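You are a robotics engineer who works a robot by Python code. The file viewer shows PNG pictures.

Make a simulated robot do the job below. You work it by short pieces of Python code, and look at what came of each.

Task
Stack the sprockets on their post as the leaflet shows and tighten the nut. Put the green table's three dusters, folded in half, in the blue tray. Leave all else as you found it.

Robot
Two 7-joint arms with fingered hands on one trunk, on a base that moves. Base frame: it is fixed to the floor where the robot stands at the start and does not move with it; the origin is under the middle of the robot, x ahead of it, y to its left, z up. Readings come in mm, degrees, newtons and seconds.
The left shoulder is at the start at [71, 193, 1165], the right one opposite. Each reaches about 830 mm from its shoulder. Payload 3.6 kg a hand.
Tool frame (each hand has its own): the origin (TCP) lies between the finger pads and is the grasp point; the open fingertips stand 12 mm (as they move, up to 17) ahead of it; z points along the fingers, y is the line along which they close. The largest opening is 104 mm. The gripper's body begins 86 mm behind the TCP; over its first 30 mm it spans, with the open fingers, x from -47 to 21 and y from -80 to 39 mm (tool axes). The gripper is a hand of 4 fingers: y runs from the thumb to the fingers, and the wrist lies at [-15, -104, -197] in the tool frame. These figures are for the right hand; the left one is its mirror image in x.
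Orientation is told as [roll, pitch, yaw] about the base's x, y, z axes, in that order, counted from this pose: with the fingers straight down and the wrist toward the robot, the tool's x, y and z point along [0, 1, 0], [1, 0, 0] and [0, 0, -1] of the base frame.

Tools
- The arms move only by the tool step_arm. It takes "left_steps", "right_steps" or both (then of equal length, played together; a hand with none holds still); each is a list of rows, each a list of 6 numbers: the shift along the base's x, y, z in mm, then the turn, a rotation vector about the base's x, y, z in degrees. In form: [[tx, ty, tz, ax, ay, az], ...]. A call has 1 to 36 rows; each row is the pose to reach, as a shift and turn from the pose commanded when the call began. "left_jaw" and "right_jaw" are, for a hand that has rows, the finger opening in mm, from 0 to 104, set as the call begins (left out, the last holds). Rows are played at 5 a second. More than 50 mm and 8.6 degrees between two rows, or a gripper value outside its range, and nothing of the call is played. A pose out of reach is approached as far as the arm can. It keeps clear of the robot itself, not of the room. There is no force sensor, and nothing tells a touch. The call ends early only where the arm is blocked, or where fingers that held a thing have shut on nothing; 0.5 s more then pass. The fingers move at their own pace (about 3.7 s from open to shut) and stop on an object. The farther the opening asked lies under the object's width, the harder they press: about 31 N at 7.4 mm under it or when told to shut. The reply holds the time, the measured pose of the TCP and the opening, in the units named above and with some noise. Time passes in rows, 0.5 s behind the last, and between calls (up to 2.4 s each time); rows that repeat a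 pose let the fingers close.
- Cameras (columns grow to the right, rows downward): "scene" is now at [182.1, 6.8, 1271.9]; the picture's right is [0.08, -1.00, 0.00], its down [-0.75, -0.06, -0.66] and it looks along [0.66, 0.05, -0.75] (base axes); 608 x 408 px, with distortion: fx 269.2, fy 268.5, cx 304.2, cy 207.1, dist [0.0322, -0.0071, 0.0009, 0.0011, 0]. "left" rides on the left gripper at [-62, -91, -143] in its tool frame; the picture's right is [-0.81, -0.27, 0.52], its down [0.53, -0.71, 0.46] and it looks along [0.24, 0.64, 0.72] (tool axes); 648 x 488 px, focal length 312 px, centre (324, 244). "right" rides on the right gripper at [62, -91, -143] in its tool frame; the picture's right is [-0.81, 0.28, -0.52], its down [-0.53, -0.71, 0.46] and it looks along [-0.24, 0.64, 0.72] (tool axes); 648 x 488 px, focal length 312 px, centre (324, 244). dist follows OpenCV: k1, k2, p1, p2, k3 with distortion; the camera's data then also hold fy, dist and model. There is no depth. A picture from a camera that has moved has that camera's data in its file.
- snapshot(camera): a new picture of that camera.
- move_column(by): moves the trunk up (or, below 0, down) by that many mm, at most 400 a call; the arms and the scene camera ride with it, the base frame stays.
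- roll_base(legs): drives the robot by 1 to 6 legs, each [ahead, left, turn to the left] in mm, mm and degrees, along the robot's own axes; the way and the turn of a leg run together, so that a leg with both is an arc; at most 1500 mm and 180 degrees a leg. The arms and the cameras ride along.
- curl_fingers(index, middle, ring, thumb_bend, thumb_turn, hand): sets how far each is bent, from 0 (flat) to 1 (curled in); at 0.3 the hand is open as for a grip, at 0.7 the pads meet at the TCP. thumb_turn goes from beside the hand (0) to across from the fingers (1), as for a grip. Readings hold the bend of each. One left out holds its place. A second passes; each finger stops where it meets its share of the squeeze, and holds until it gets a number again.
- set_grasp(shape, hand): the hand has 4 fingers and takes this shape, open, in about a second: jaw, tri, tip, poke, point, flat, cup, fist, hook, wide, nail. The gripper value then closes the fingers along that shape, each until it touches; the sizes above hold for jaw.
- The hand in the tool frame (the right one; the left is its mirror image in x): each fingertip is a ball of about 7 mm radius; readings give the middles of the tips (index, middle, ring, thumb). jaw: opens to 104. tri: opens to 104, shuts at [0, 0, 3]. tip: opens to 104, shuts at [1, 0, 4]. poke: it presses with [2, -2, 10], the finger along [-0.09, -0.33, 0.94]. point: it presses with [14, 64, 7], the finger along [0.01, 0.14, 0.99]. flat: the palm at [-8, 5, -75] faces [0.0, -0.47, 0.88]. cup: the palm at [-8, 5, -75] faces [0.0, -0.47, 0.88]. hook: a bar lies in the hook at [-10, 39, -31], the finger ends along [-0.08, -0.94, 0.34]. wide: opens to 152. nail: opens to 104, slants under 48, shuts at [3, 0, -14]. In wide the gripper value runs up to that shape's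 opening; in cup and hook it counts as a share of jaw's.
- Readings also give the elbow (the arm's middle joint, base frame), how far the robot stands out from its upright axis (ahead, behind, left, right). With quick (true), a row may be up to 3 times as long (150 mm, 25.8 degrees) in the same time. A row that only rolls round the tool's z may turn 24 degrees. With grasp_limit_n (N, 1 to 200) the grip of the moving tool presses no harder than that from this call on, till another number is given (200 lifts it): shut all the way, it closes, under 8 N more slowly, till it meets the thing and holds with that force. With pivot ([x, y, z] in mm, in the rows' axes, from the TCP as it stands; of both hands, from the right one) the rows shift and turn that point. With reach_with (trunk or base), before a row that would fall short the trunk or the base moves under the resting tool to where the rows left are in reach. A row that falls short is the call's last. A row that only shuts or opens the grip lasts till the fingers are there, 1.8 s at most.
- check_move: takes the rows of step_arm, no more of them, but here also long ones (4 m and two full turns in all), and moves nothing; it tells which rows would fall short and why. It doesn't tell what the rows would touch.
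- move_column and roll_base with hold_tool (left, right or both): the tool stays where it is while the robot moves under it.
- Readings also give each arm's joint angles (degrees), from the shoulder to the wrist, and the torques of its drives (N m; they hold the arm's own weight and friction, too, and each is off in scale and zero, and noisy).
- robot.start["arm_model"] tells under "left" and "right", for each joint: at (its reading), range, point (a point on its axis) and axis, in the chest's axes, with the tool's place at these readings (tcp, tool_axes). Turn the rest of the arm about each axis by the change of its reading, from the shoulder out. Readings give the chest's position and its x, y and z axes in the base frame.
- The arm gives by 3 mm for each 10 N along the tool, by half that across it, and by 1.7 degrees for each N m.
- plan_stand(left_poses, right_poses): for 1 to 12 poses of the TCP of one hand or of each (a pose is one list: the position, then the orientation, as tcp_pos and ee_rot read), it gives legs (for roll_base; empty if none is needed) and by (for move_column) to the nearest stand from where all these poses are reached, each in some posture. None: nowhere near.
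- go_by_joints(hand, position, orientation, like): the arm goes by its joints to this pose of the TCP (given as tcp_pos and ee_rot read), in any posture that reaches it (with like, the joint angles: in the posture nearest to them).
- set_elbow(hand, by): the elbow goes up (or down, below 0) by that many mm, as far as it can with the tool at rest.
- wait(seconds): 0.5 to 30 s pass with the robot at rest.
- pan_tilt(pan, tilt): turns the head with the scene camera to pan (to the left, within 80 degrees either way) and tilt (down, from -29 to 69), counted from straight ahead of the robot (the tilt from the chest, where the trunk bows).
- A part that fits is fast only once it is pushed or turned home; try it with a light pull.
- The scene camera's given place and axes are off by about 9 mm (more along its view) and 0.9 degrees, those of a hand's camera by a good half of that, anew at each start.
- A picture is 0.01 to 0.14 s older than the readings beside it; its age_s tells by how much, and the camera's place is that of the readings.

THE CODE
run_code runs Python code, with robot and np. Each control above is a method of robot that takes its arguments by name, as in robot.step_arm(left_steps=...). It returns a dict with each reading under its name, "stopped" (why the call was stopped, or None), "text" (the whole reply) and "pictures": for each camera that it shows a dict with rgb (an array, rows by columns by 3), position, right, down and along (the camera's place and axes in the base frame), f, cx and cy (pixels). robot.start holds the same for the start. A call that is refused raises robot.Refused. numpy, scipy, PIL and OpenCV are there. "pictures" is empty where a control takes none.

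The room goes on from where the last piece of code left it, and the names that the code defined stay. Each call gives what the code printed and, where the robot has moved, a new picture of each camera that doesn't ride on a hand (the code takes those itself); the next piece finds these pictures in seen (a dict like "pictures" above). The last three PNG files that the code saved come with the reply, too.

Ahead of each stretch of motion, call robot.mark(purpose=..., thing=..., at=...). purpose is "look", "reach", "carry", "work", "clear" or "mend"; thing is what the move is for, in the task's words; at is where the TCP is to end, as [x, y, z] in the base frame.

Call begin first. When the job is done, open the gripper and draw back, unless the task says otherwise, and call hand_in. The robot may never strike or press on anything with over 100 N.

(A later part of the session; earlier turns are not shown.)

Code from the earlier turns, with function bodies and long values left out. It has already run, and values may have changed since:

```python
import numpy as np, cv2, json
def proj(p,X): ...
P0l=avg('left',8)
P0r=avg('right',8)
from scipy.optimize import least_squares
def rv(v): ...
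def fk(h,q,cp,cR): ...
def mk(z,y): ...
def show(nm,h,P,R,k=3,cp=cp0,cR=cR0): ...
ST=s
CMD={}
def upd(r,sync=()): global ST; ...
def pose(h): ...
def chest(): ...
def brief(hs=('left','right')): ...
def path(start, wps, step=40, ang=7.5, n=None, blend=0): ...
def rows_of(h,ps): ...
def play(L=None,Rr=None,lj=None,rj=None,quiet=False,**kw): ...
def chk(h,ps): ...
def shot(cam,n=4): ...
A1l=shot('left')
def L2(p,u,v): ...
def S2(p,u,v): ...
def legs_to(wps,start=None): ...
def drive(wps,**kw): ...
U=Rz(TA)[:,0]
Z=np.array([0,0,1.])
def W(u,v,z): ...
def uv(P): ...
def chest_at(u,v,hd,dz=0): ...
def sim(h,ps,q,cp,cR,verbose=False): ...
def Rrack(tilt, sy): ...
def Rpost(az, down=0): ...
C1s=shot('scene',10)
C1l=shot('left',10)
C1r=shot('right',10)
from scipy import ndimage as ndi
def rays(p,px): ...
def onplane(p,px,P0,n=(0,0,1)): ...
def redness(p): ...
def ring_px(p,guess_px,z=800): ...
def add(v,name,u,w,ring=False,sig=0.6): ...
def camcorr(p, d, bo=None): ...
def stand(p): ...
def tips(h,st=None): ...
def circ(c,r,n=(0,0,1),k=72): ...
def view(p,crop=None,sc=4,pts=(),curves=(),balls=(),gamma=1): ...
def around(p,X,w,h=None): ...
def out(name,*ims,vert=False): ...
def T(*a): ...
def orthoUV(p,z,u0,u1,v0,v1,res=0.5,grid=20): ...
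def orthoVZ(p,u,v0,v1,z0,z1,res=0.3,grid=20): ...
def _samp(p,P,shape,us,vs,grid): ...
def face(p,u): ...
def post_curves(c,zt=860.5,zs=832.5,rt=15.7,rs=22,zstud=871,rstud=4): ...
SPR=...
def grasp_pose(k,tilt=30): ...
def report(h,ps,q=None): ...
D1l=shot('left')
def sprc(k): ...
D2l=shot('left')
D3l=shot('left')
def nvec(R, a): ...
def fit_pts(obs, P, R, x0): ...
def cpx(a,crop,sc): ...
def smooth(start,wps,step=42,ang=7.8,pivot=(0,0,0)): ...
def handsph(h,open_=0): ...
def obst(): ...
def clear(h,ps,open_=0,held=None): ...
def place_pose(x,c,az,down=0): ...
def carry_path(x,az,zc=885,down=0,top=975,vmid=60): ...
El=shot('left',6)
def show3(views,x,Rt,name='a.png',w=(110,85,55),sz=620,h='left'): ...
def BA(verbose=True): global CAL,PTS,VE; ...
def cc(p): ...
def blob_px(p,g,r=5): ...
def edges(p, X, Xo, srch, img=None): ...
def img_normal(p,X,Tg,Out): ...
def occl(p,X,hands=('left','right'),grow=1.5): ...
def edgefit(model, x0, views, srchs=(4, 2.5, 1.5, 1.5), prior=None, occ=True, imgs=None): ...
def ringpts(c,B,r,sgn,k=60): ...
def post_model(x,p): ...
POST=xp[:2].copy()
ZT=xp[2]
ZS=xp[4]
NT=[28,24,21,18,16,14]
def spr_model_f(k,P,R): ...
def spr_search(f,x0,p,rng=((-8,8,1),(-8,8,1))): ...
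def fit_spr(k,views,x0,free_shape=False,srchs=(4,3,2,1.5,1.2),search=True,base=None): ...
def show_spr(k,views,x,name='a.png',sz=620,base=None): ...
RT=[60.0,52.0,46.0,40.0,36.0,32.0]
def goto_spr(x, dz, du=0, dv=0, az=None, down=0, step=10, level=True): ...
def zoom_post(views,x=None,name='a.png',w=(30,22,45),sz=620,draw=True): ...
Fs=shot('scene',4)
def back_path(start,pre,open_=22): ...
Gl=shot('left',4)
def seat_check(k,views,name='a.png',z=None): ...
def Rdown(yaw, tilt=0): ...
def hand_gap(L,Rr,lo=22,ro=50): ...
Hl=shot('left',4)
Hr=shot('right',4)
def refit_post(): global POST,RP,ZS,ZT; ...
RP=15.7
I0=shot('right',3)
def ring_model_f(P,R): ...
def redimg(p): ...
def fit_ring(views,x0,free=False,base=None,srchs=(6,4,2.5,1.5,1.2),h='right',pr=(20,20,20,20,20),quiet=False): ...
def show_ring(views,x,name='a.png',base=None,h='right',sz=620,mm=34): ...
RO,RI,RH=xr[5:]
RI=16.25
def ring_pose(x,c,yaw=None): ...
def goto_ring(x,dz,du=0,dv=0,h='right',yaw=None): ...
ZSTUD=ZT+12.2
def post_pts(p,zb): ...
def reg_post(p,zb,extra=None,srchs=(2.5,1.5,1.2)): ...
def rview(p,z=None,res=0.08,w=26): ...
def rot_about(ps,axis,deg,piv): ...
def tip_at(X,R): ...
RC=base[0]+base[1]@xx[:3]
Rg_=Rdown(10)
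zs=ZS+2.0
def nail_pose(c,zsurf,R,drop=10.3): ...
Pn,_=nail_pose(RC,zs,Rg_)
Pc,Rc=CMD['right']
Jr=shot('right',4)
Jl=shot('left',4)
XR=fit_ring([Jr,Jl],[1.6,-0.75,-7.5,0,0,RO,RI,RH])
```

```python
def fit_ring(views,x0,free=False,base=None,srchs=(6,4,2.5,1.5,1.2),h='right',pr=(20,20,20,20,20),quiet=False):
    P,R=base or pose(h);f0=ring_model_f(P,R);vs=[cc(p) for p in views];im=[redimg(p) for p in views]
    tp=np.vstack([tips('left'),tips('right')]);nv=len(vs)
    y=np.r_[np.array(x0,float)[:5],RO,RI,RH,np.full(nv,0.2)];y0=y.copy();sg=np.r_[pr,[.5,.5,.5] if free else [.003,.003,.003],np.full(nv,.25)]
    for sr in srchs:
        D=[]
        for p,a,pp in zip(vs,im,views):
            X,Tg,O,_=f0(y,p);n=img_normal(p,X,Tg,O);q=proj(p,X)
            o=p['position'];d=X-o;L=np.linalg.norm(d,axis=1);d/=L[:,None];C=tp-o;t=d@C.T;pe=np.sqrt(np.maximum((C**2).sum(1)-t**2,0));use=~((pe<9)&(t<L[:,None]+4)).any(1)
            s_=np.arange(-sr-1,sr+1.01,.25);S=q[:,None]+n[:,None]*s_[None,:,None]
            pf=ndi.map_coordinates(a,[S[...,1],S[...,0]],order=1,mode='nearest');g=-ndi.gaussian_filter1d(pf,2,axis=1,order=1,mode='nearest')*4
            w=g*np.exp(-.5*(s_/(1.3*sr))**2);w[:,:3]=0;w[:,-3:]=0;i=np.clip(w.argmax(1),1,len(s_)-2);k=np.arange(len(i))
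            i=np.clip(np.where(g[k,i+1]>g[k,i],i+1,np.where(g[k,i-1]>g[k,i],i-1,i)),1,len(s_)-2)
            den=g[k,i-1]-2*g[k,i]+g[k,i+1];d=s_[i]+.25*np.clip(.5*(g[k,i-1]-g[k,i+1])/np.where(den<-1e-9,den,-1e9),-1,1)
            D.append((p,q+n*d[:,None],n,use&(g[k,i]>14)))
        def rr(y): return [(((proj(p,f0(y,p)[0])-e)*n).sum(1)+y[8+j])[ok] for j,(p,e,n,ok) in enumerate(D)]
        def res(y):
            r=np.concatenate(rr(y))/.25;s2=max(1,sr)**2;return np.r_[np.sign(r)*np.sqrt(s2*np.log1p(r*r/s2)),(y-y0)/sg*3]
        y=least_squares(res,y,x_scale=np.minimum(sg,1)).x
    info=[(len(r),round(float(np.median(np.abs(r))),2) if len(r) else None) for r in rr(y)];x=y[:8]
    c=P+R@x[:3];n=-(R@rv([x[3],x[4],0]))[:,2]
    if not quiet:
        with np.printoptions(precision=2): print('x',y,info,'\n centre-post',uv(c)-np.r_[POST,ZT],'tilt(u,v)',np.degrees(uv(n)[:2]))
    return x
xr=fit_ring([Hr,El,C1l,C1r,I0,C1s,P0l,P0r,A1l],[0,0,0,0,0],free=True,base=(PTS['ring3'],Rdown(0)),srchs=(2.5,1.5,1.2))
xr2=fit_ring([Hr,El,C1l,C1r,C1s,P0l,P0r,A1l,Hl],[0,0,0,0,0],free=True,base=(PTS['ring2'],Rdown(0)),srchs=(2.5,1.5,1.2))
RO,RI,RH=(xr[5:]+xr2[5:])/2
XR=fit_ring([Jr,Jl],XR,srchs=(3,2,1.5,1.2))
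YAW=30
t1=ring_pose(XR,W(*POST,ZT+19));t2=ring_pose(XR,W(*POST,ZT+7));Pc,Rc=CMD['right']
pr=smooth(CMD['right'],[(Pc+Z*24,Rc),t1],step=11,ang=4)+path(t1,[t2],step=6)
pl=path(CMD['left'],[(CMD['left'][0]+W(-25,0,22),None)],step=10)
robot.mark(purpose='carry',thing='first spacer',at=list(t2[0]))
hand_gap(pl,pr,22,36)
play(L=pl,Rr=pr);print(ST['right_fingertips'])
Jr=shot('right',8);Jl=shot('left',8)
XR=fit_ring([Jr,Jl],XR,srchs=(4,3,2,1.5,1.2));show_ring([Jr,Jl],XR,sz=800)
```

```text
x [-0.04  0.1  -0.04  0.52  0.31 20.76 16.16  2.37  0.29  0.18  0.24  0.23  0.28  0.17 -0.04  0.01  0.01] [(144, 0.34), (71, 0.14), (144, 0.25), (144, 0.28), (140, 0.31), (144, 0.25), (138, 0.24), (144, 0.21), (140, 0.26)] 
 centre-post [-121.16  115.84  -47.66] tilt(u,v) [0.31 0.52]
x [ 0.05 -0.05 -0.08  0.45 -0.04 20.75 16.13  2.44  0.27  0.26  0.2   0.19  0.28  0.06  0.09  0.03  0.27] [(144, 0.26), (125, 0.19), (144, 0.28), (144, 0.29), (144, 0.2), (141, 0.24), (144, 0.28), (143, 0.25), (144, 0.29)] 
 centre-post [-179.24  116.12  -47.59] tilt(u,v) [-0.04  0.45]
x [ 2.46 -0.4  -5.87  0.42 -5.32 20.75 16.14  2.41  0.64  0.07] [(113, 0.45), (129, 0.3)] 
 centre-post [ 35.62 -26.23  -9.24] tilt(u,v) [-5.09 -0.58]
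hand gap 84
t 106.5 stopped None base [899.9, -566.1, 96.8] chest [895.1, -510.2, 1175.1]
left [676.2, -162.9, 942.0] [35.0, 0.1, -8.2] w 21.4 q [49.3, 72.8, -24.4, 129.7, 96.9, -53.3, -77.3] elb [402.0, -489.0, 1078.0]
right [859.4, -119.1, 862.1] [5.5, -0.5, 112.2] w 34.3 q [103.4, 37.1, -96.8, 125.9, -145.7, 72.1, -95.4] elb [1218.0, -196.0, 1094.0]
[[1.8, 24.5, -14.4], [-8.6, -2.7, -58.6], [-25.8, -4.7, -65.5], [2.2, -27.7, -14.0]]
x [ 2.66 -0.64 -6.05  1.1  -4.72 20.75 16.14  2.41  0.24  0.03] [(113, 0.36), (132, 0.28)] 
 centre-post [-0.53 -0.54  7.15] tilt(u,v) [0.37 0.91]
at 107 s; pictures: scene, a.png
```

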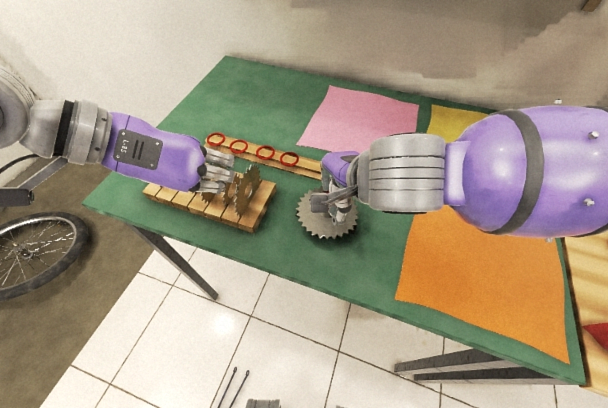

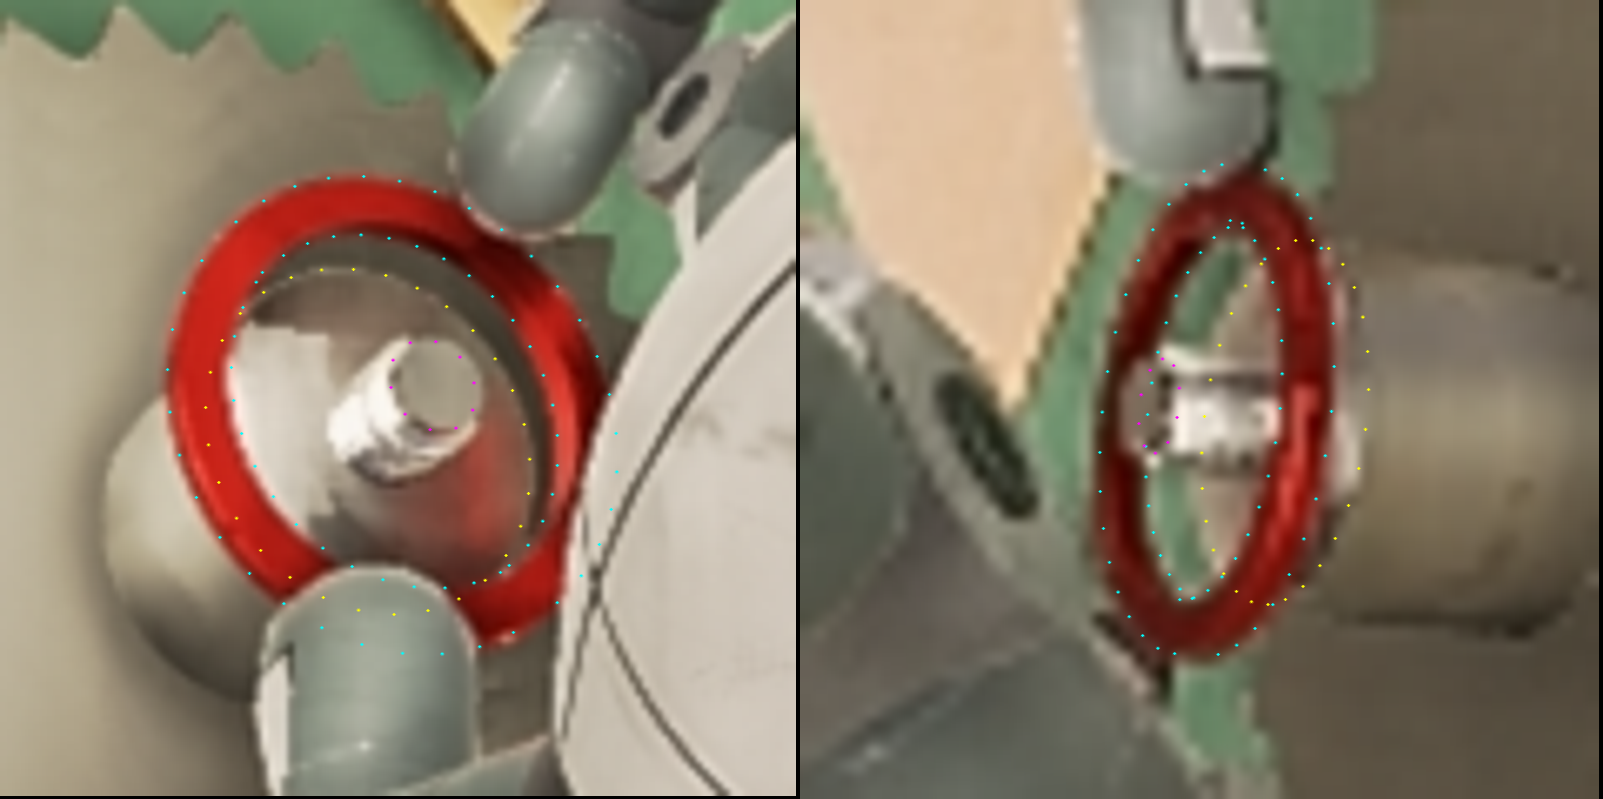

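```python
PH={0:9.14}
def reg2(views,k,srchs=(3,2,1.5,1.2),show=None,zb=None,zspr=None):
    # k: top seated sprocket
    zs_=ZS+1+PITCH*k if zspr is None else zspr;zb=zs_+1 if zb is None else zb
    for p in views:p['ve']=np.zeros(6)
    vs=[cc(p) for p in views];f=spr_model_f(k,W(*POST,zs_),Rpost(0));f.N=NT[k];nv=len(vs)
    sx=lambda y:np.r_[y[0],0,y[1],0,0,y[2],RT[k],8.54,16.19]
    b=spr_search(f,sx([0,0,0]),vs[0],((-2,2.1,1),(-2,2.1,1)));y=np.r_[0,0,b[1],np.zeros(6*nv)];y0=y.copy();sg=np.r_[.2,.2,10,[.6,.6,.6,.1,.1,.1]*nv]
    def cam(y,j): return camcorr(vs[j],np.r_[y[3+6*j:9+6*j],0])
    def mod(y,p):
        X,Tg,O,use=f(sx(y),p);m=len(X)-72;X2,T2,O2=post_pts(p,zb)
        return np.vstack([X[:m],X2]),np.vstack([Tg[:m],T2]),np.vstack([O[:m],O2]),np.r_[use[:m],np.ones(len(X2),bool)],m
    for sr in srchs:
        D=[]
        for j in range(nv):
            p=cam(y,j);X,Tg,O,use,m=mod(y,vs[j]);n=img_normal(p,X,Tg,O);e,ok,g=edges(p,X,n,sr);px=proj(p,X)
            rd=ndi.maximum_filter(redimg(views[j]),5);ok&=use&~occl(p,X,grow=0.5)&(ndi.map_coordinates(rd,[px[:,1],px[:,0]],order=1)<60)
            d=X-p['position'];t=(W(*POST,0)-p['position'])[:2]@d[:,:2].T/(d[:,:2]**2).sum(1);Q=p['position']+d*t[:,None]
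            ok[:m]&=~((np.linalg.norm((Q-W(*POST,0))[:,:2],axis=1)<RP+2)&(Q[:,2]<ZSTUD+4)&(t<1))[:m]
            w=np.minimum(1,g/20);w[:m]*=0.6;D.append((e,n,ok,w,m))
        def rr(y): return [((proj(cam(y,j),mod(y,vs[j])[0])-e)*n).sum(1) for j,(e,n,ok,w,m) in enumerate(D)]
        def res(y):
            r=np.concatenate([(a*d[3])[d[2]] for a,d in zip(rr(y),D)])/.3;s2=max(1,sr)**2;return np.r_[np.sign(r)*np.sqrt(s2*np.log1p(r*r/s2)),(y-y0)/sg*2]
        y=least_squares(res,y,x_scale=np.minimum(sg,1),max_nfev=8).x
    ims=[]
    for j,(r,(e,n,ok,w,m)) in enumerate(zip(rr(y),D)):
        views[j]['ve']=y[3+6*j:9+6*j];q=cc(views[j]);c0=W(*POST,ZT)
        with np.printoptions(precision=2): print(views[j]['cam'],'shift',proj(q,c0)[0]-proj(vs[j],c0)[0],'teeth',ok[:m].sum(),'%.2f'%np.median(np.abs(r[:m][ok[:m]])) if ok[:m].any() else '','post',ok[m:].sum(),'%.2f'%np.median(np.abs(r[m:][ok[m:]])) if ok[m:].any() else '')
        if show: X=mod(y,vs[j])[0];ww=show*q['f']/((c0-q['position'])@q['along']);ims.append(view(q,around(q,c0-Z*8,ww),400/ww,curves=[X[ok]]))
    with np.printoptions(precision=2): print('sprocket',y[:3])
    if show: out('b.png',*ims)
PITCH=4.9
reg2([Jr,Jl],0,show=50)
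XR=fit_ring([Jr,Jl],XR,srchs=(2,1.5,1.2));show_ring([Jr,Jl],XR,sz=800)
fit_ring([Jr],XR,srchs=(2,1.5,1.2));fit_ring([Jl],XR,srchs=(2,1.5,1.2));
```

```text
right shift [0.47 0.07] teeth 48 0.20 post 29 0.38
left shift [-0.46  0.33] teeth 37 0.23 post 37 0.27
sprocket [ 0.   -0.13  9.24]
x [ 2.86 -0.74 -5.78  0.46 -4.67 20.75 16.14  2.41  0.18 -0.03] [(113, 0.31), (132, 0.23)] 
 centre-post [-0.68 -0.74  6.91] tilt(u,v) [0.74 0.38]
x [ 2.07  0.78 -3.09 -1.49 -3.38 20.75 16.14  2.41  0.27] [(116, 0.26)] 
 centre-post [-1.    0.87  4.16] tilt(u,v) [ 2.83 -0.65]
x [-0.35 -0.22 -4.63  0.27 -5.5  20.75 16.14  2.41 -0.04] [(133, 0.2)] 
 centre-post [1.72 1.28 5.45] tilt(u,v) [ 0.11 -0.2 ]
at 107 s; pictures: b.png, a.png
```

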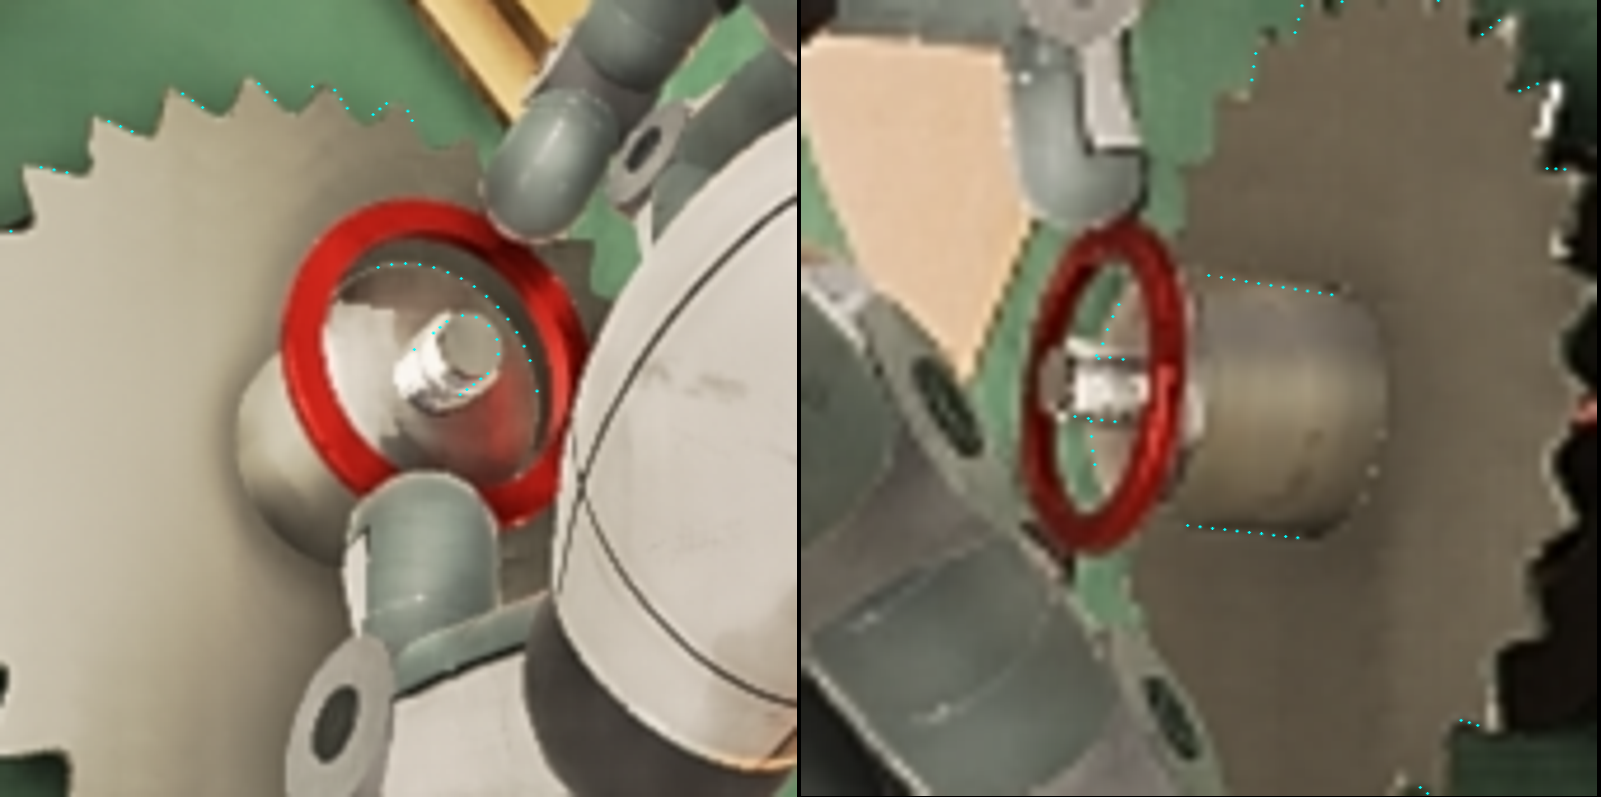

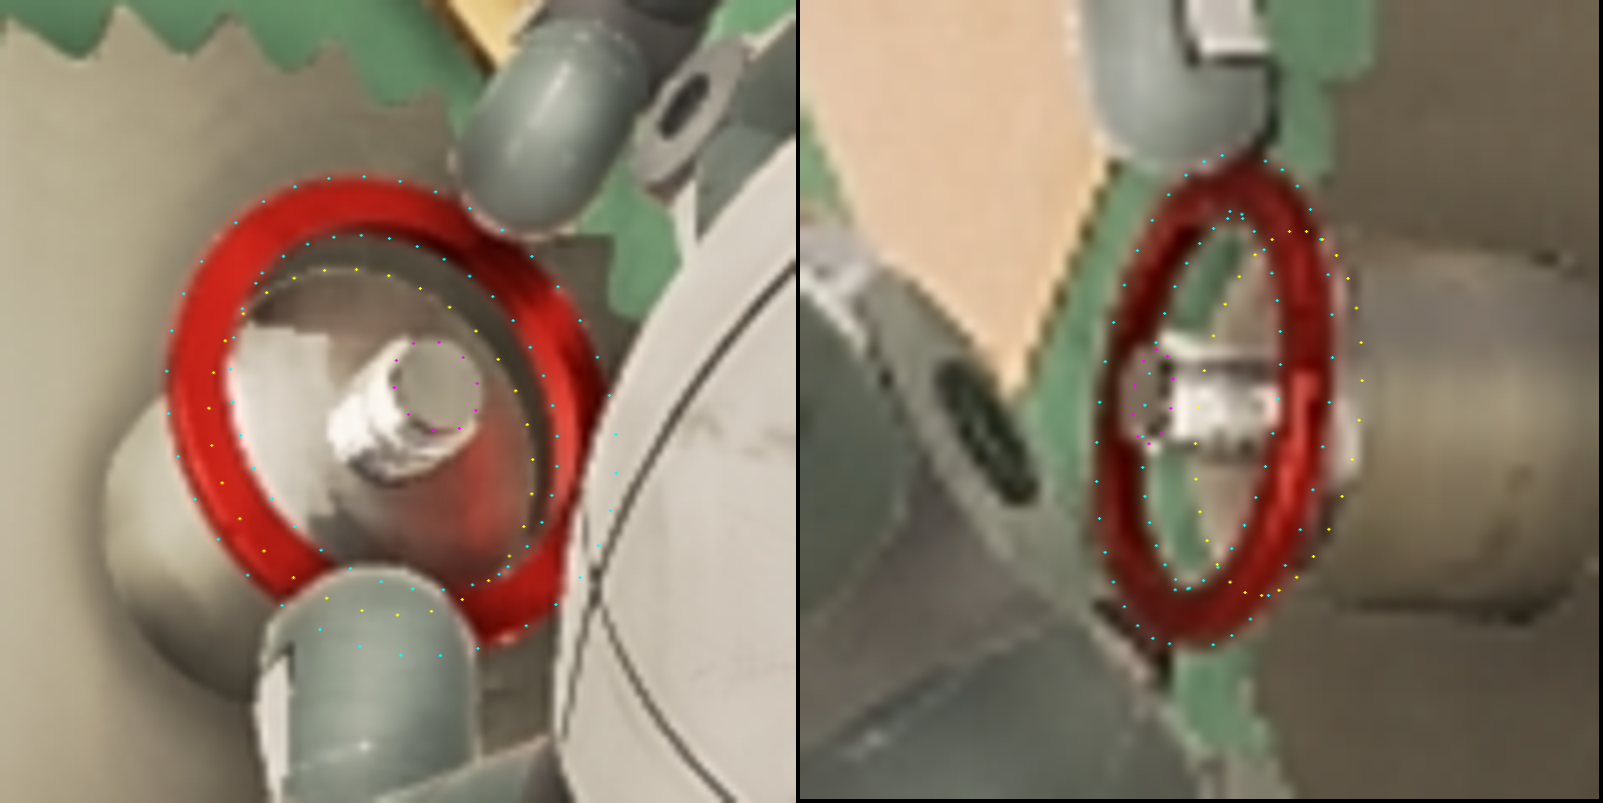

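```python
xf=fit_ring([Jr,Jl],XR,srchs=(2,1.5,1.2),free=True)
def rp_fit(p):
    q=cc(p);global RP
    res=[]
    for r in (15.4,15.6,15.8,16.0):
        RP=r;X,Tg,O=post_pts(q,ZS+2);X,Tg,O=X[:28],Tg[:28],O[:28];n=img_normal(q,X,Tg,O);e,ok,g=edges(q,X,n,1.5);d=((e-proj(q,X))*n).sum(1)*((X-q['position'])@q['along'])/q['f']
        res.append((r+np.median(d[:14][ok[:14]]) if ok[:14].any() else 0,r+np.median(d[14:][ok[14:]]) if ok[14:].any() else 0))
    RP=15.7;return np.mean(res,0)
with np.printoptions(precision=2):
    for p in (Jl,D1l,Gl,Hl,A1l,P0l): print(rp_fit(p))
out('a.png',view(cc(Jl),around(cc(Jl),W(*POST,ZT),36),18),view(cc(Gl),around(cc(Gl),W(*POST,ZT-8),45),14))
```

```text
x [ 2.85 -0.76 -5.79  0.48 -4.65 20.73 16.22  2.24  0.28  0.03] [(114, 0.31), (132, 0.22)] 
 centre-post [-0.65 -0.75  6.91] tilt(u,v) [0.75 0.41]
[15.95 15.93]
[15.93 16.22]
[14.93 15.84]
[15.94 15.35]
[15.67 15.87]
[15.1 15.9]
at 107 s; pictures: none, as the robot has not moved
```

```python
def hook_path(h,x,kind,lo,th=8,d=1.6,e=1.2,pre=0.8,half=1.2,yawR=None,fin=1.0):
    # returns poses: tilted above, engaged, drawn against the post, levelled
    Pm,Rm=pose(h);Pc,Rc=CMD[h]
    n=-(Rm@rv([x[3],x[4],0]))[:,2] if kind=='ring' else nvec(Rm,x[3:5])
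    ax=np.cross(n,Z);Rl=rv(ax/np.linalg.norm(ax)*np.degrees(np.arcsin(np.linalg.norm(ax))))@Rm
    lo=np.array(lo,float)*[1,1,0];lo/=np.linalg.norm(lo);ax=np.cross(Z,lo)
    def ps(t,off,dep):
        R=rv(ax*t)@Rl;c=W(*POST,ZT)+lo*off+Z*(half-dep+16.2*np.sin(np.radians(t)))
        return c-R@x[:3]+(Pc-Pm),Rc@Rm.T@R
    return dict(above=[ps(th,e,-1.5)],engage=[ps(th,e,d*.4),ps(th,e,d)],draw=[ps(th,(e-pre)/2,d),ps(th,-pre,d+.1)],level=[ps(th*.66,-pre,d+.2),ps(th*.33,-pre,d+.3),ps(0,-pre*.8,d+fin*.5),ps(0,-pre*.5,d+fin)],ps=ps)
def lag(h):
    e=uv(pose(h)[0]-CMD[h][0]);print('lag uvz',e.round(2));return e
H=hook_path('right',XR,'ring',-pose('right')[1][:,1])
play(Rr=H['above']+H['engage']+H['draw']);lag('right');print(ST['right_fingertips'])
Kr=shot('right',6);Kl=shot('left',6);Kl['ve']=Jl['ve'];Kr['ve']=Jr['ve']
xk=fit_ring([Kr,Kl],XR,srchs=(2,1.5,1.2))
out('a.png',view(cc(Kr),around(cc(Kr),W(*POST,ZT),60),7),view(cc(Kl),around(cc(Kl),W(*POST,ZT-3),36),11.6))
```

```text
t 107.9 stopped None base [899.9, -566.1, 96.8] chest [895.0, -510.6, 1175.2]
right [859.8, -117.8, 857.4] [4.5, -8.2, 112.1] w 34.3 q [100.1, 37.9, -99.0, 129.0, -159.3, 73.7, -91.2] elb [1223.0, -203.0, 1079.0]
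lag uvz [-0.2 -1.1  0.2]
[[1.8, 24.5, -14.4], [-9.3, -2.7, -60.1], [-25.3, -4.2, -66.3], [1.6, -26.9, -14.6]]
x [ 2.53 -1.04 -5.69 -0.45 -3.41 20.75 16.14  2.41  0.06  0.04] [(113, 0.28), (119, 0.29)] 
 centre-post [ 0.26 -0.22  1.85] tilt(u,v) [ 5.26 -6.9 ]
at 108 s; pictures: scene, a.png
```

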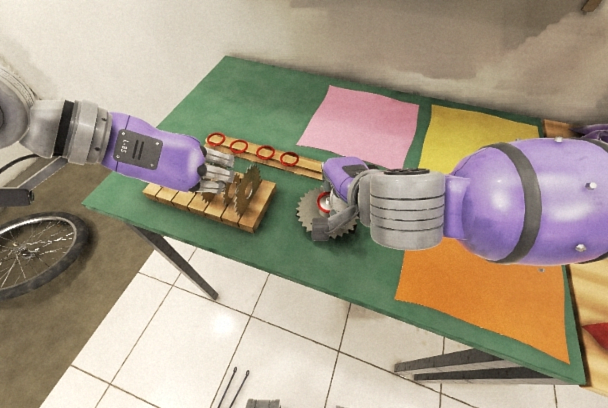

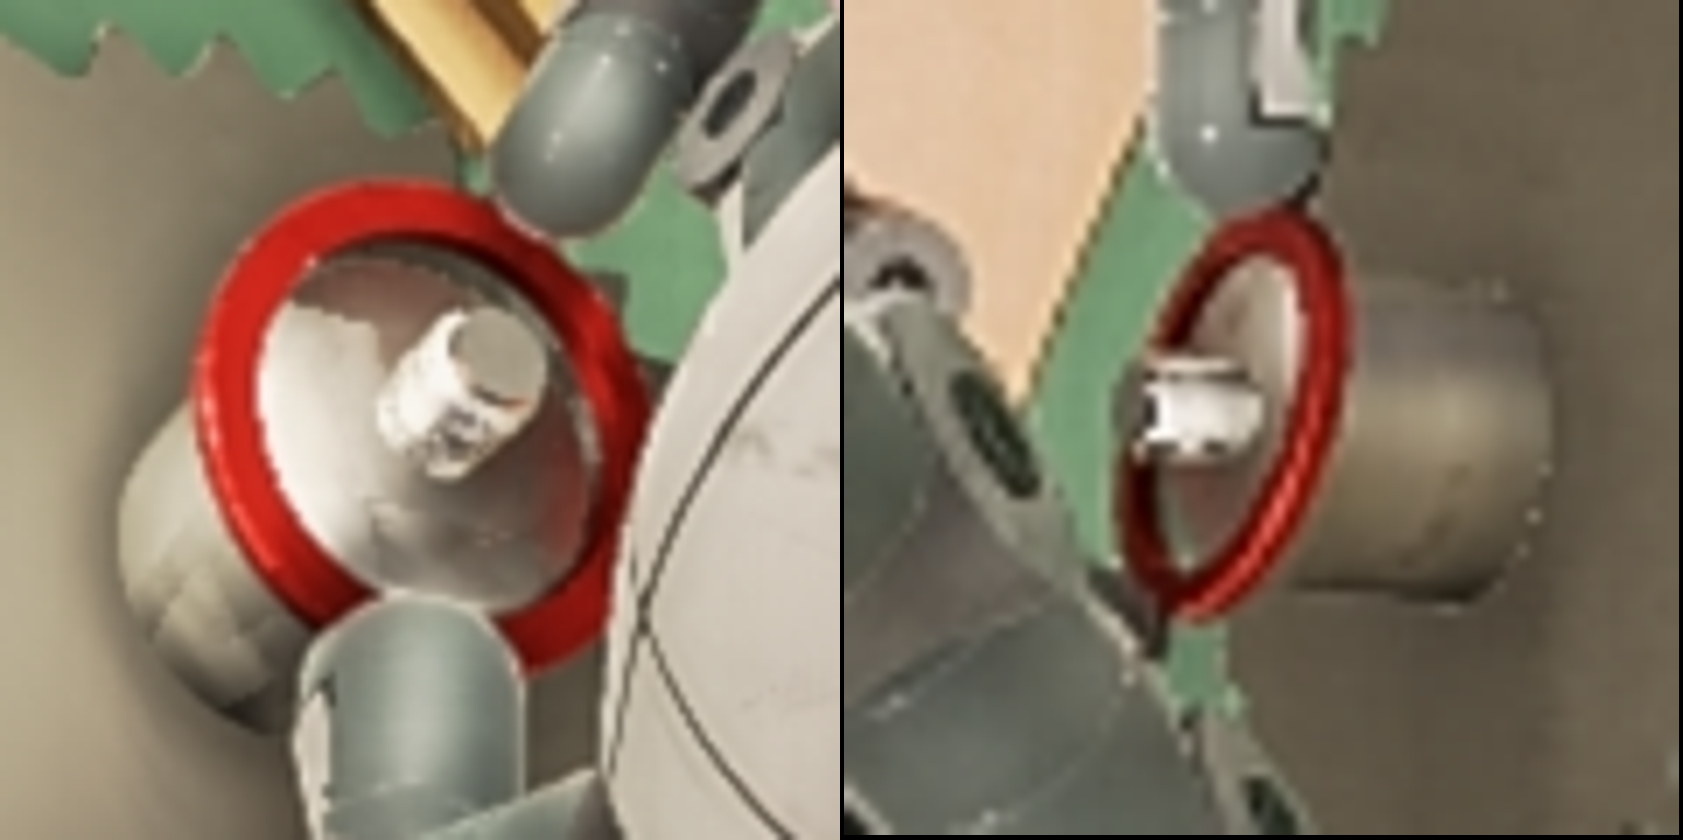

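```python
play(Rr=H['level']);lag('right');print(ST['right_fingertips'])
Kr=shot('right',6);Kl=shot('left',6);Kl['ve']=Jl['ve'];Kr['ve']=Jr['ve']
xk=fit_ring([Kr,Kl],XR,srchs=(2,1.5,1.2))
out('a.png',view(cc(Kr),around(cc(Kr),W(*POST,ZT),60),7),view(cc(Kl),around(cc(Kl),W(*POST,ZT-3),36),11.6))
```

```text
t 109.2 stopped None base [899.9, -566.1, 96.8] chest [895.3, -510.5, 1175.2]
right [861.5, -118.0, 854.2] [4.4, -0.2, 112.0] w 33.5 q [102.8, 36.4, -97.5, 125.0, -146.4, 72.7, -95.6] elb [1215.0, -195.0, 1090.0]
lag uvz [0.8 0.  0.3]
[[0.9, 23.5, -13.3], [-9.1, -3.6, -57.1], [-24.6, -4.9, -64.7], [1.4, -26.0, -15.1]]
x [  4.08  -0.44  -5.4   -3.57 -12.72  20.75  16.14   2.41   0.3    0.16] [(114, 0.44), (117, 0.46)] 
 centre-post [-0.1   0.26 -1.32] tilt(u,v) [-5.31 -7.38]
at 109 s; pictures: scene, a.png
```

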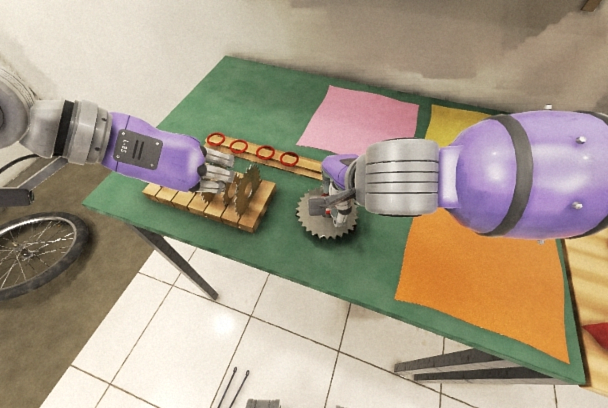

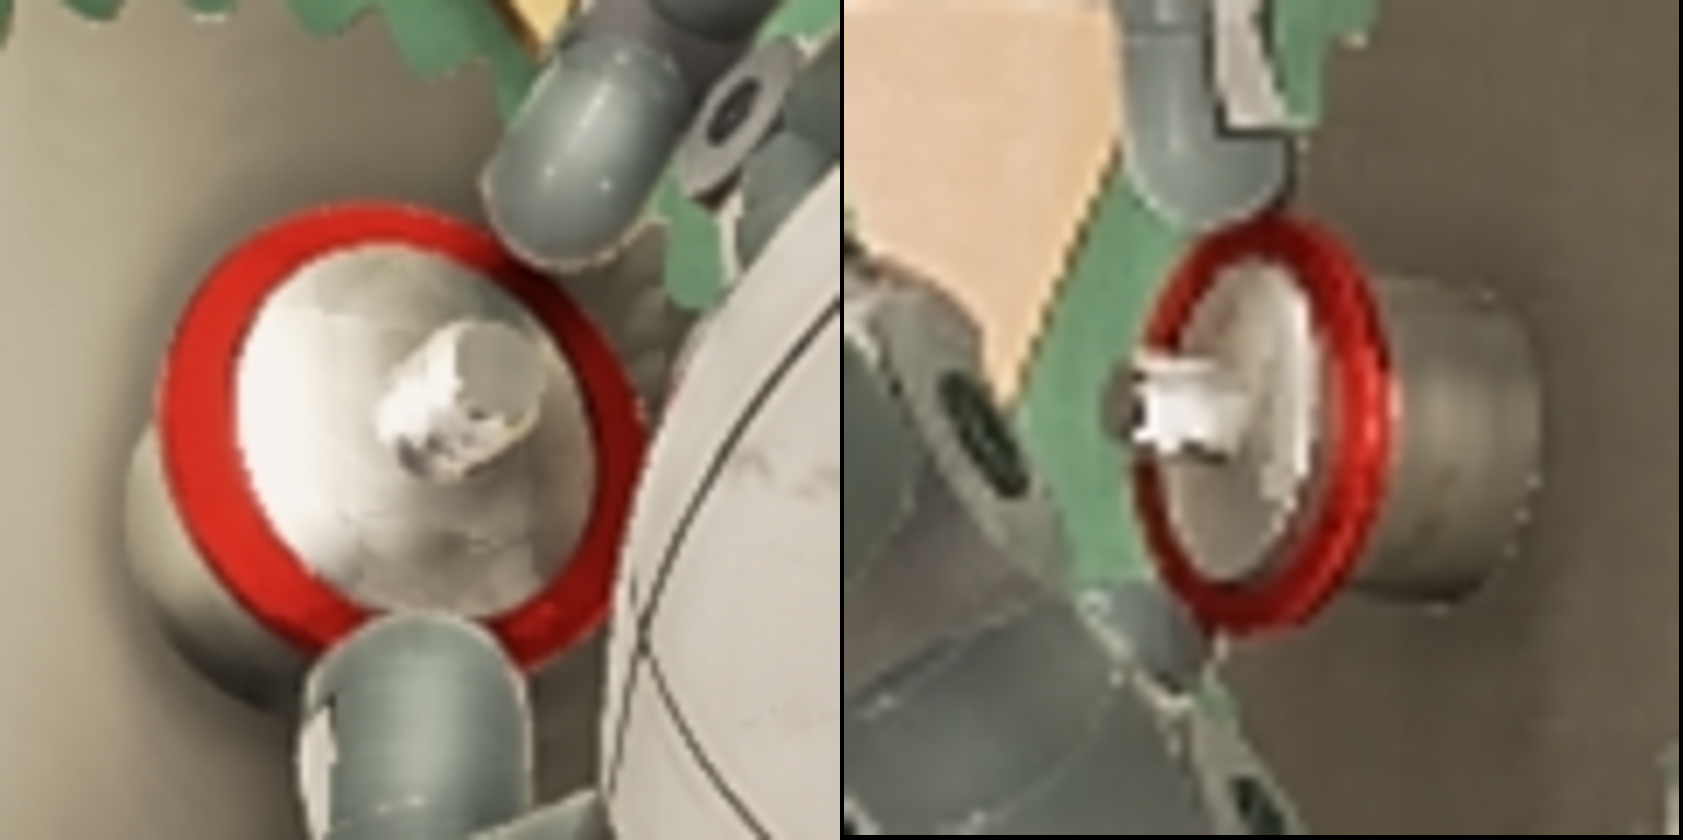

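```python
Pm,Rm=pose('right');n=-(Rm@rv([xk[3],xk[4],0]))[:,2];hi=-n*[1,1,0];hi/=np.linalg.norm(hi);axl=np.cross(n,Z)
far=W(*POST,ZT)+hi*16
s0=(CMD['right'][0]+hi*0.6+U*0.3,CMD['right'][1]);s1=rot_about(s0,axl,2.5,far-hi*8);s2=rot_about(s0,axl,5,far-hi*12)
play(Rr=[s0,s1,s2,(s2[0]-Z*1.5,s2[1]),(s2[0]-Z*3,s2[1])]);lag('right');print(ST['right_fingertips'])
Kr=shot('right',6);Kl=shot('left',6);Kl['ve']=Jl['ve'];Kr['ve']=Jr['ve']
xk=fit_ring([Kr,Kl],xk,srchs=(3,2,1.5,1.2))
out('a.png',view(cc(Kr),around(cc(Kr),W(*POST,ZT),60),7),view(cc(Kl),around(cc(Kl),W(*POST,ZT-3),36),11.6))
```

```text
t 110.7 stopped None base [899.9, -566.1, 96.8] chest [895.3, -510.6, 1175.2]
right [861.6, -118.1, 851.1] [9.0, 1.5, 112.1] w 33.5 q [101.7, 39.0, -96.3, 123.9, -143.9, 67.0, -96.5] elb [1227.0, -202.0, 1088.0]
lag uvz [ 0.7 -0.   0.2]
[[1.7, 23.0, -12.6], [-9.1, -2.9, -58.4], [-25.1, -5.8, -65.0], [1.0, -26.0, -14.0]]
x [  3.92  -0.33  -5.91  -0.06 -21.78  20.75  16.14   2.41   0.34   0.36] [(89, 0.89), (82, 0.27)] 
 centre-post [ 0.48  0.78 -3.66] tilt(u,v) [-11.67  -5.14]
at 111 s; pictures: scene, a.png
```

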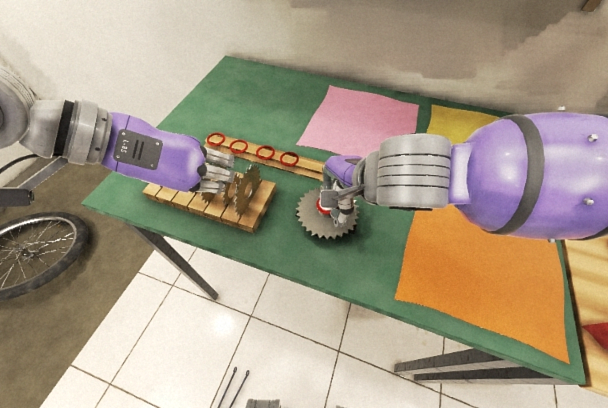

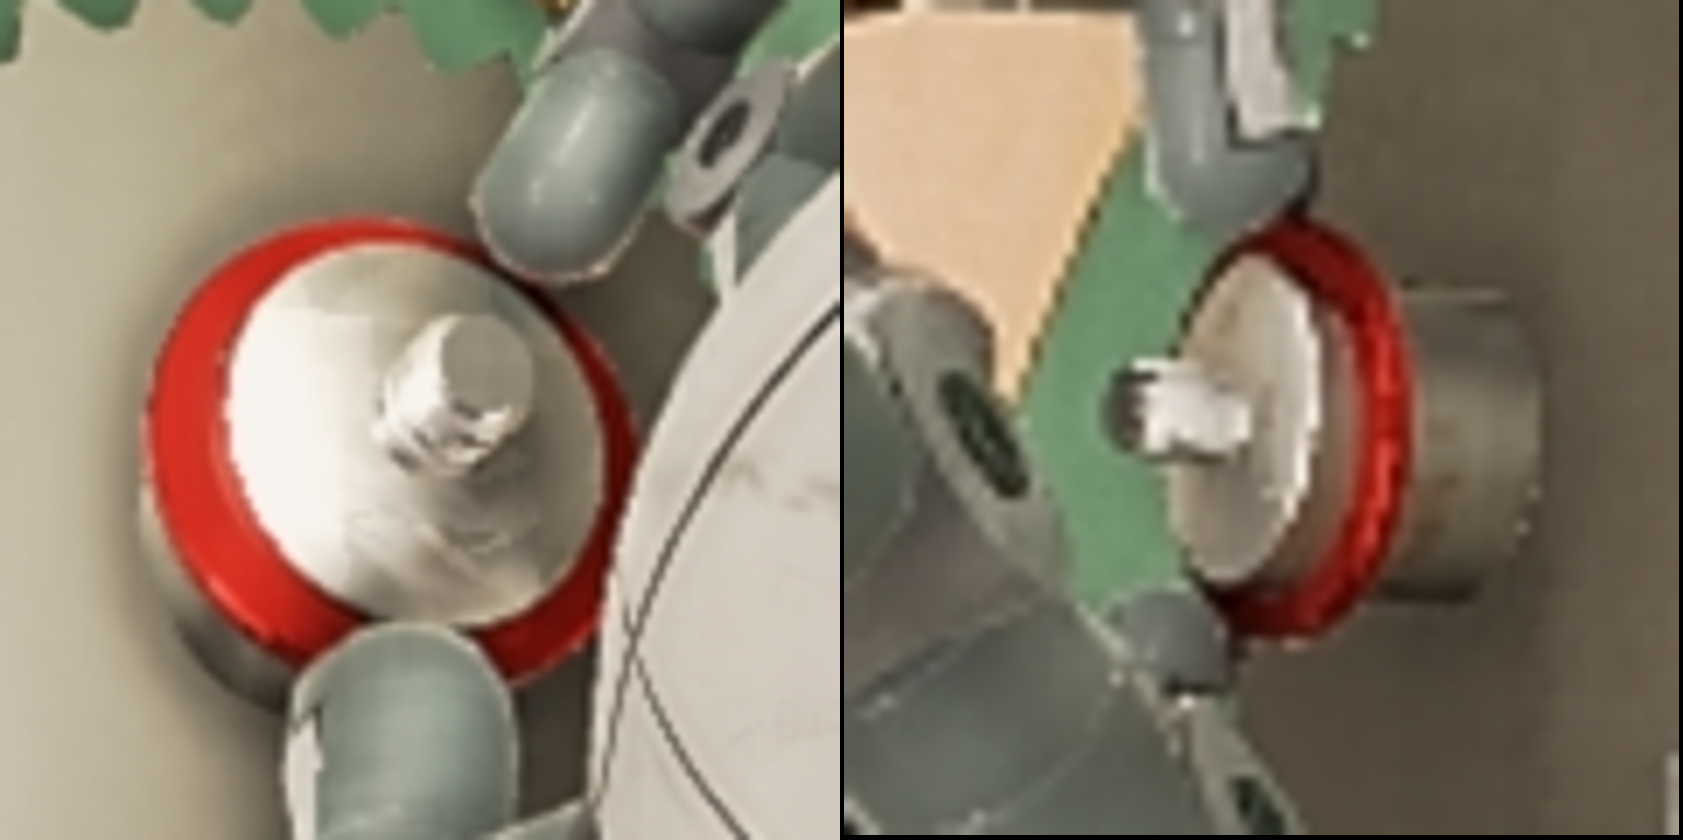

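```python
Pc,Rc=CMD['right']
robot.mark(purpose='carry',thing='first spacer',at=list(Pc-Z*12))
play(Rr=[(Pc+U*0.4-Z*z,Rc) for z in (3,7,11)]);lag('right');print(ST['right_fingertips'])
Pc,Rc=CMD['right']
robot.mark(purpose='clear',thing='first spacer',at=list(Pc+Z*40))
play(Rr=[(Pc,Rc)],rj=48)
Kr=shot('right',4);Kl=shot('left',4)
out('a.png',view(cc(Kr),around(cc(Kr),W(*POST,ZT-12),70),6),view(cc(Kl),around(cc(Kl),W(*POST,ZT-12),42),10))
```

```text
t 111.7 stopped None base [899.9, -566.1, 96.8] chest [895.1, -510.3, 1175.2]
right [861.6, -118.4, 840.0] [9.0, 1.4, 112.1] w 33.1 q [100.4, 38.8, -96.9, 123.1, -145.7, 66.2, -96.2] elb [1227.0, -204.0, 1082.0]
lag uvz [ 0.3 -0.3  0.1]
[[1.7, 24.2, -12.8], [-8.8, -3.4, -55.8], [-25.3, -6.3, -63.4], [1.0, -26.0, -14.0]]
t 113.0 stopped None base [899.9, -566.1, 96.8] chest [895.1, -510.3, 1175.2]
right [861.4, -118.4, 840.2] [9.0, 1.4, 112.1] w 48.0 q [100.4, 38.8, -96.9, 123.1, -145.7, 66.2, -96.2] elb [1227.0, -204.0, 1082.0]
at 113 s; pictures: scene, a.png
```

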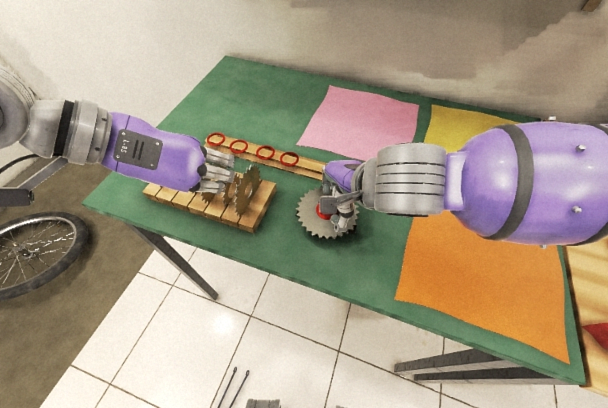

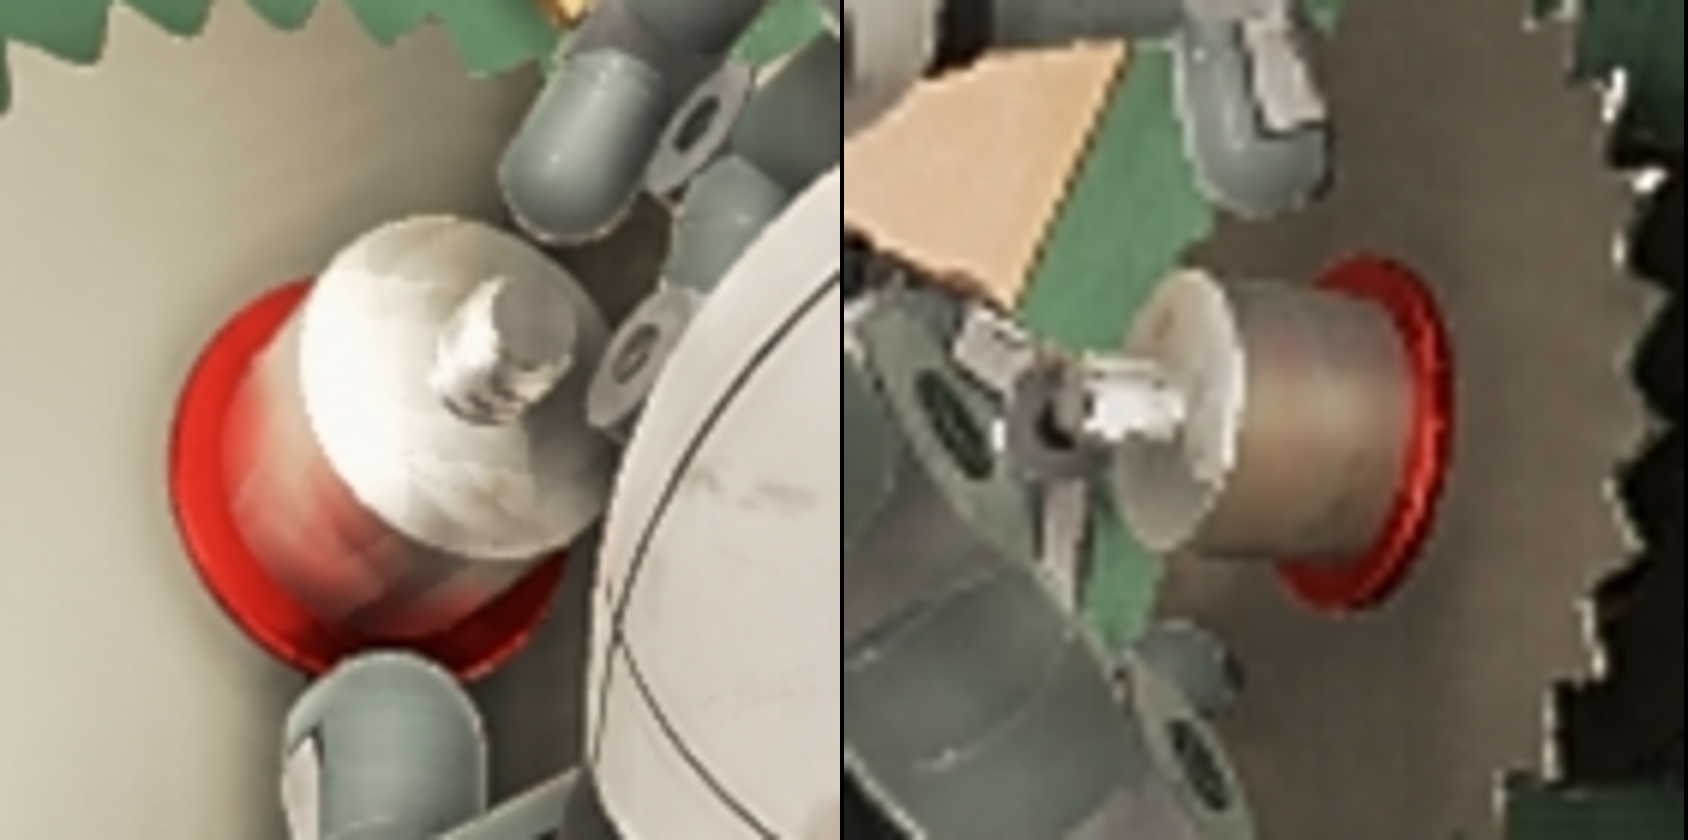

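```python
def toolpt(p,px,xplane):
    q=cc(p);X=onplane(q,px,p['tcp']+p['Rt'][:,0]*xplane,p['Rt'][:,0])[0];return p['Rt'].T@(X-p['tcp'])
cr=(200,150)
for xp_ in (-13,-16):
    print('shut: DIP',toolpt(D2l,cpx([540,467],cr,4),xp_),'PIP',toolpt(D2l,cpx([435,322],cr,4),xp_-2),'thumb IP',toolpt(D2l,cpx([545,650],cr,4),xp_+4))
def toolside(p,xp,res=0.2):
    us=np.arange(-110,40,res);vs=np.arange(-60,60,res);Vv,Uu=np.meshgrid(vs,us,indexing='ij')
    P=np.stack([np.full(Uu.size,xp),Vv.ravel(),Uu.ravel()],1)@p['Rt'].T+p['tcp'];return _samp(cc(p),P,Uu.shape,us,vs,0)
a=toolside(D3l,-14)
for z in range(-100,40,10): a[::4,int((z+110)/.2)]=(0,255,255)
for y in range(-50,60,10): a[int((y+60)/.2),::4]=(0,255,255)
a[300,:]=(255,0,0);a[:,550]=(255,0,0)
out('a.png',a,view(cc(Fs),(225,175,345,265),7))
```

```text
shut: DIP [-13.   17.7  -1.1] PIP [-15.   27.8 -26.1] thumb IP [ -9.  -13.5 -11.5]
shut: DIP [-16.  11. -10.] PIP [-18.   20.  -33.7] thumb IP [-12.  -17.8 -19.1]
at 113 s; pictures: a.png
```

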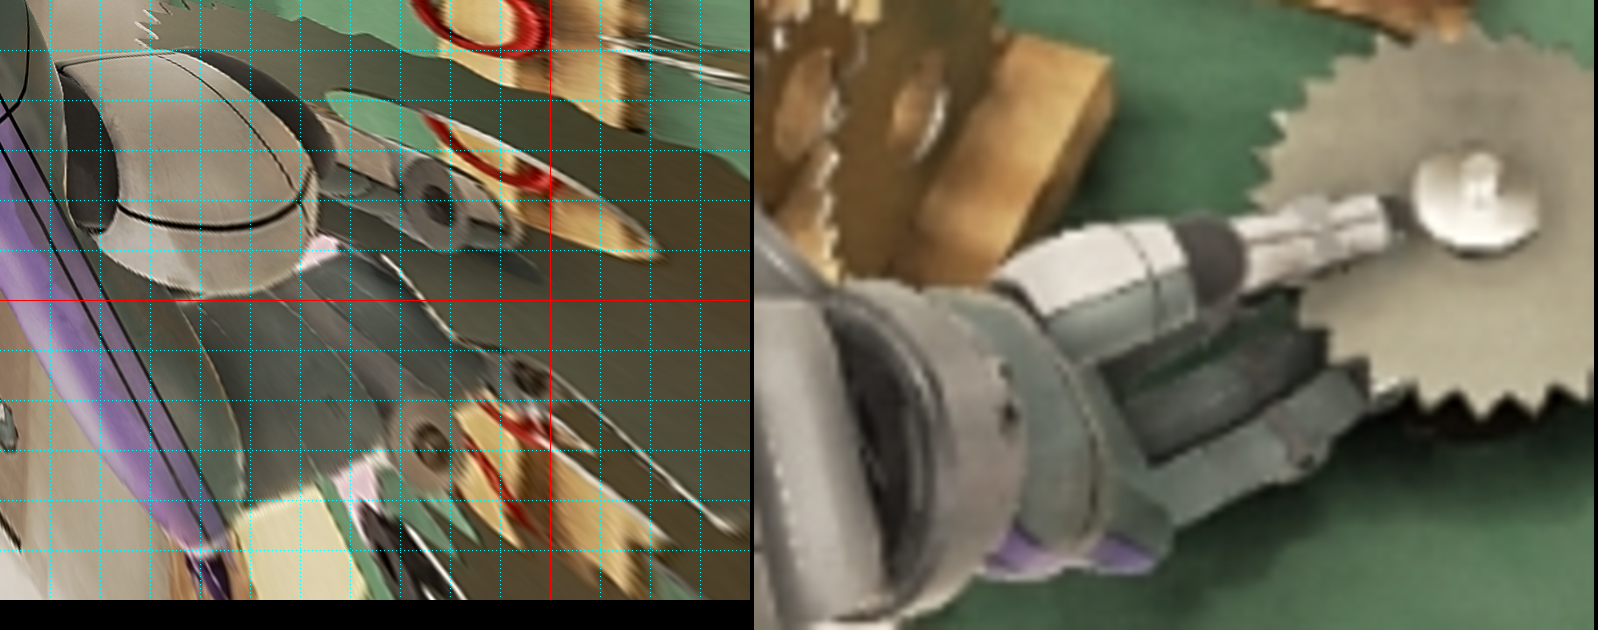

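```python
STACK=['S1','r1']
Pc,Rc=CMD['right'];WAITR=(W(950,55,940),Rdown(35))
pr=smooth(CMD['right'],[(Pc+Z*40,Rc),WAITR],step=30,ang=5)
xs=fit_spr(1,[Hl,Kl],np.r_[0,0,0,0,0,0,52,8.54,16.19],base=(W(717.5,-18,855),Rrack(0,1)));print(uv(W(717.5,-18,855)+Rrack(0,1)@xs[:3]))
cS=W(717.5,-18,855)+Rrack(0,1)@xs[:3]
SPR[1].update(u=uv(cS)[0],v=uv(cS)[1],z=uv(cS)[2],rc=39)
Pg,Rg,ct=grasp_pose(1,35)
pl=smooth(CMD['left'],[(Pg-Rg[:,2]*35,Rg),(Pg-Rg[:,2]*20,Rg)],step=18)
hand_gap(pl,pr,22,48);report('right',pr)
robot.mark(purpose='reach',thing='second sprocket',at=list(Pg))
play(L=pl+path(pl[-1],[(Pg,Rg)],step=12),Rr=pr,grasp_limit_n=200)
r=upd(robot.set_grasp(shape='tri',hand='right'));print(ST['right_fingertips'],ST['right_gripper_width'],ST['right_bend'])
Ml=shot('left',3);Mr=shot('right',6);Ms=shot('scene',3)
out('a.png',view(cc(Ml),(200,150,520,450),3),view(cc(Mr),None,1.8))
```

```text
x [ 0.1   0.61  0.16  0.66  0.21  0.44 51.99  8.54 16.19] [(98, 0.21), (86, 0.24)] 
 centre-post [-148.6   -18.46   -6.38] tilt(u,v) deg [-57.29   0.21]
[718.1 -17.9 854.8]
hand gap 104
n 6 worst 0.0 margin 15 q [ 116.   53.  -93.  128. -127.   67. -118.] maxdq 5.0 elb [1310.  -52. 1154.] min elb z 1097.0
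t 114.7 stopped None base [899.9, -566.1, 96.8] chest [895.1, -510.3, 1175.2]
left [705.2, -144.1, 888.6] [35.0, 0.1, -8.3] w 21.4 q [50.1, 62.3, -32.1, 125.6, 84.7, -53.4, -75.9] elb [425.0, -466.0, 1028.0]
right [948.7, -78.3, 940.0] [0.1, 0.0, 117.0] w 48.0 q [115.6, 53.2, -92.9, 128.1, -126.6, 67.1, -117.6] elb [1290.0, -234.0, 1154.0]
[[7.9, 58.4, 3.6], [-9.2, 55.3, 5.0], [-24.9, -6.2, -56.1], [0.7, -58.2, 1.6]] 101.4 [0.3, 0.33, 0.95, 0.33, 0.97]
at 116 s; pictures: scene
```

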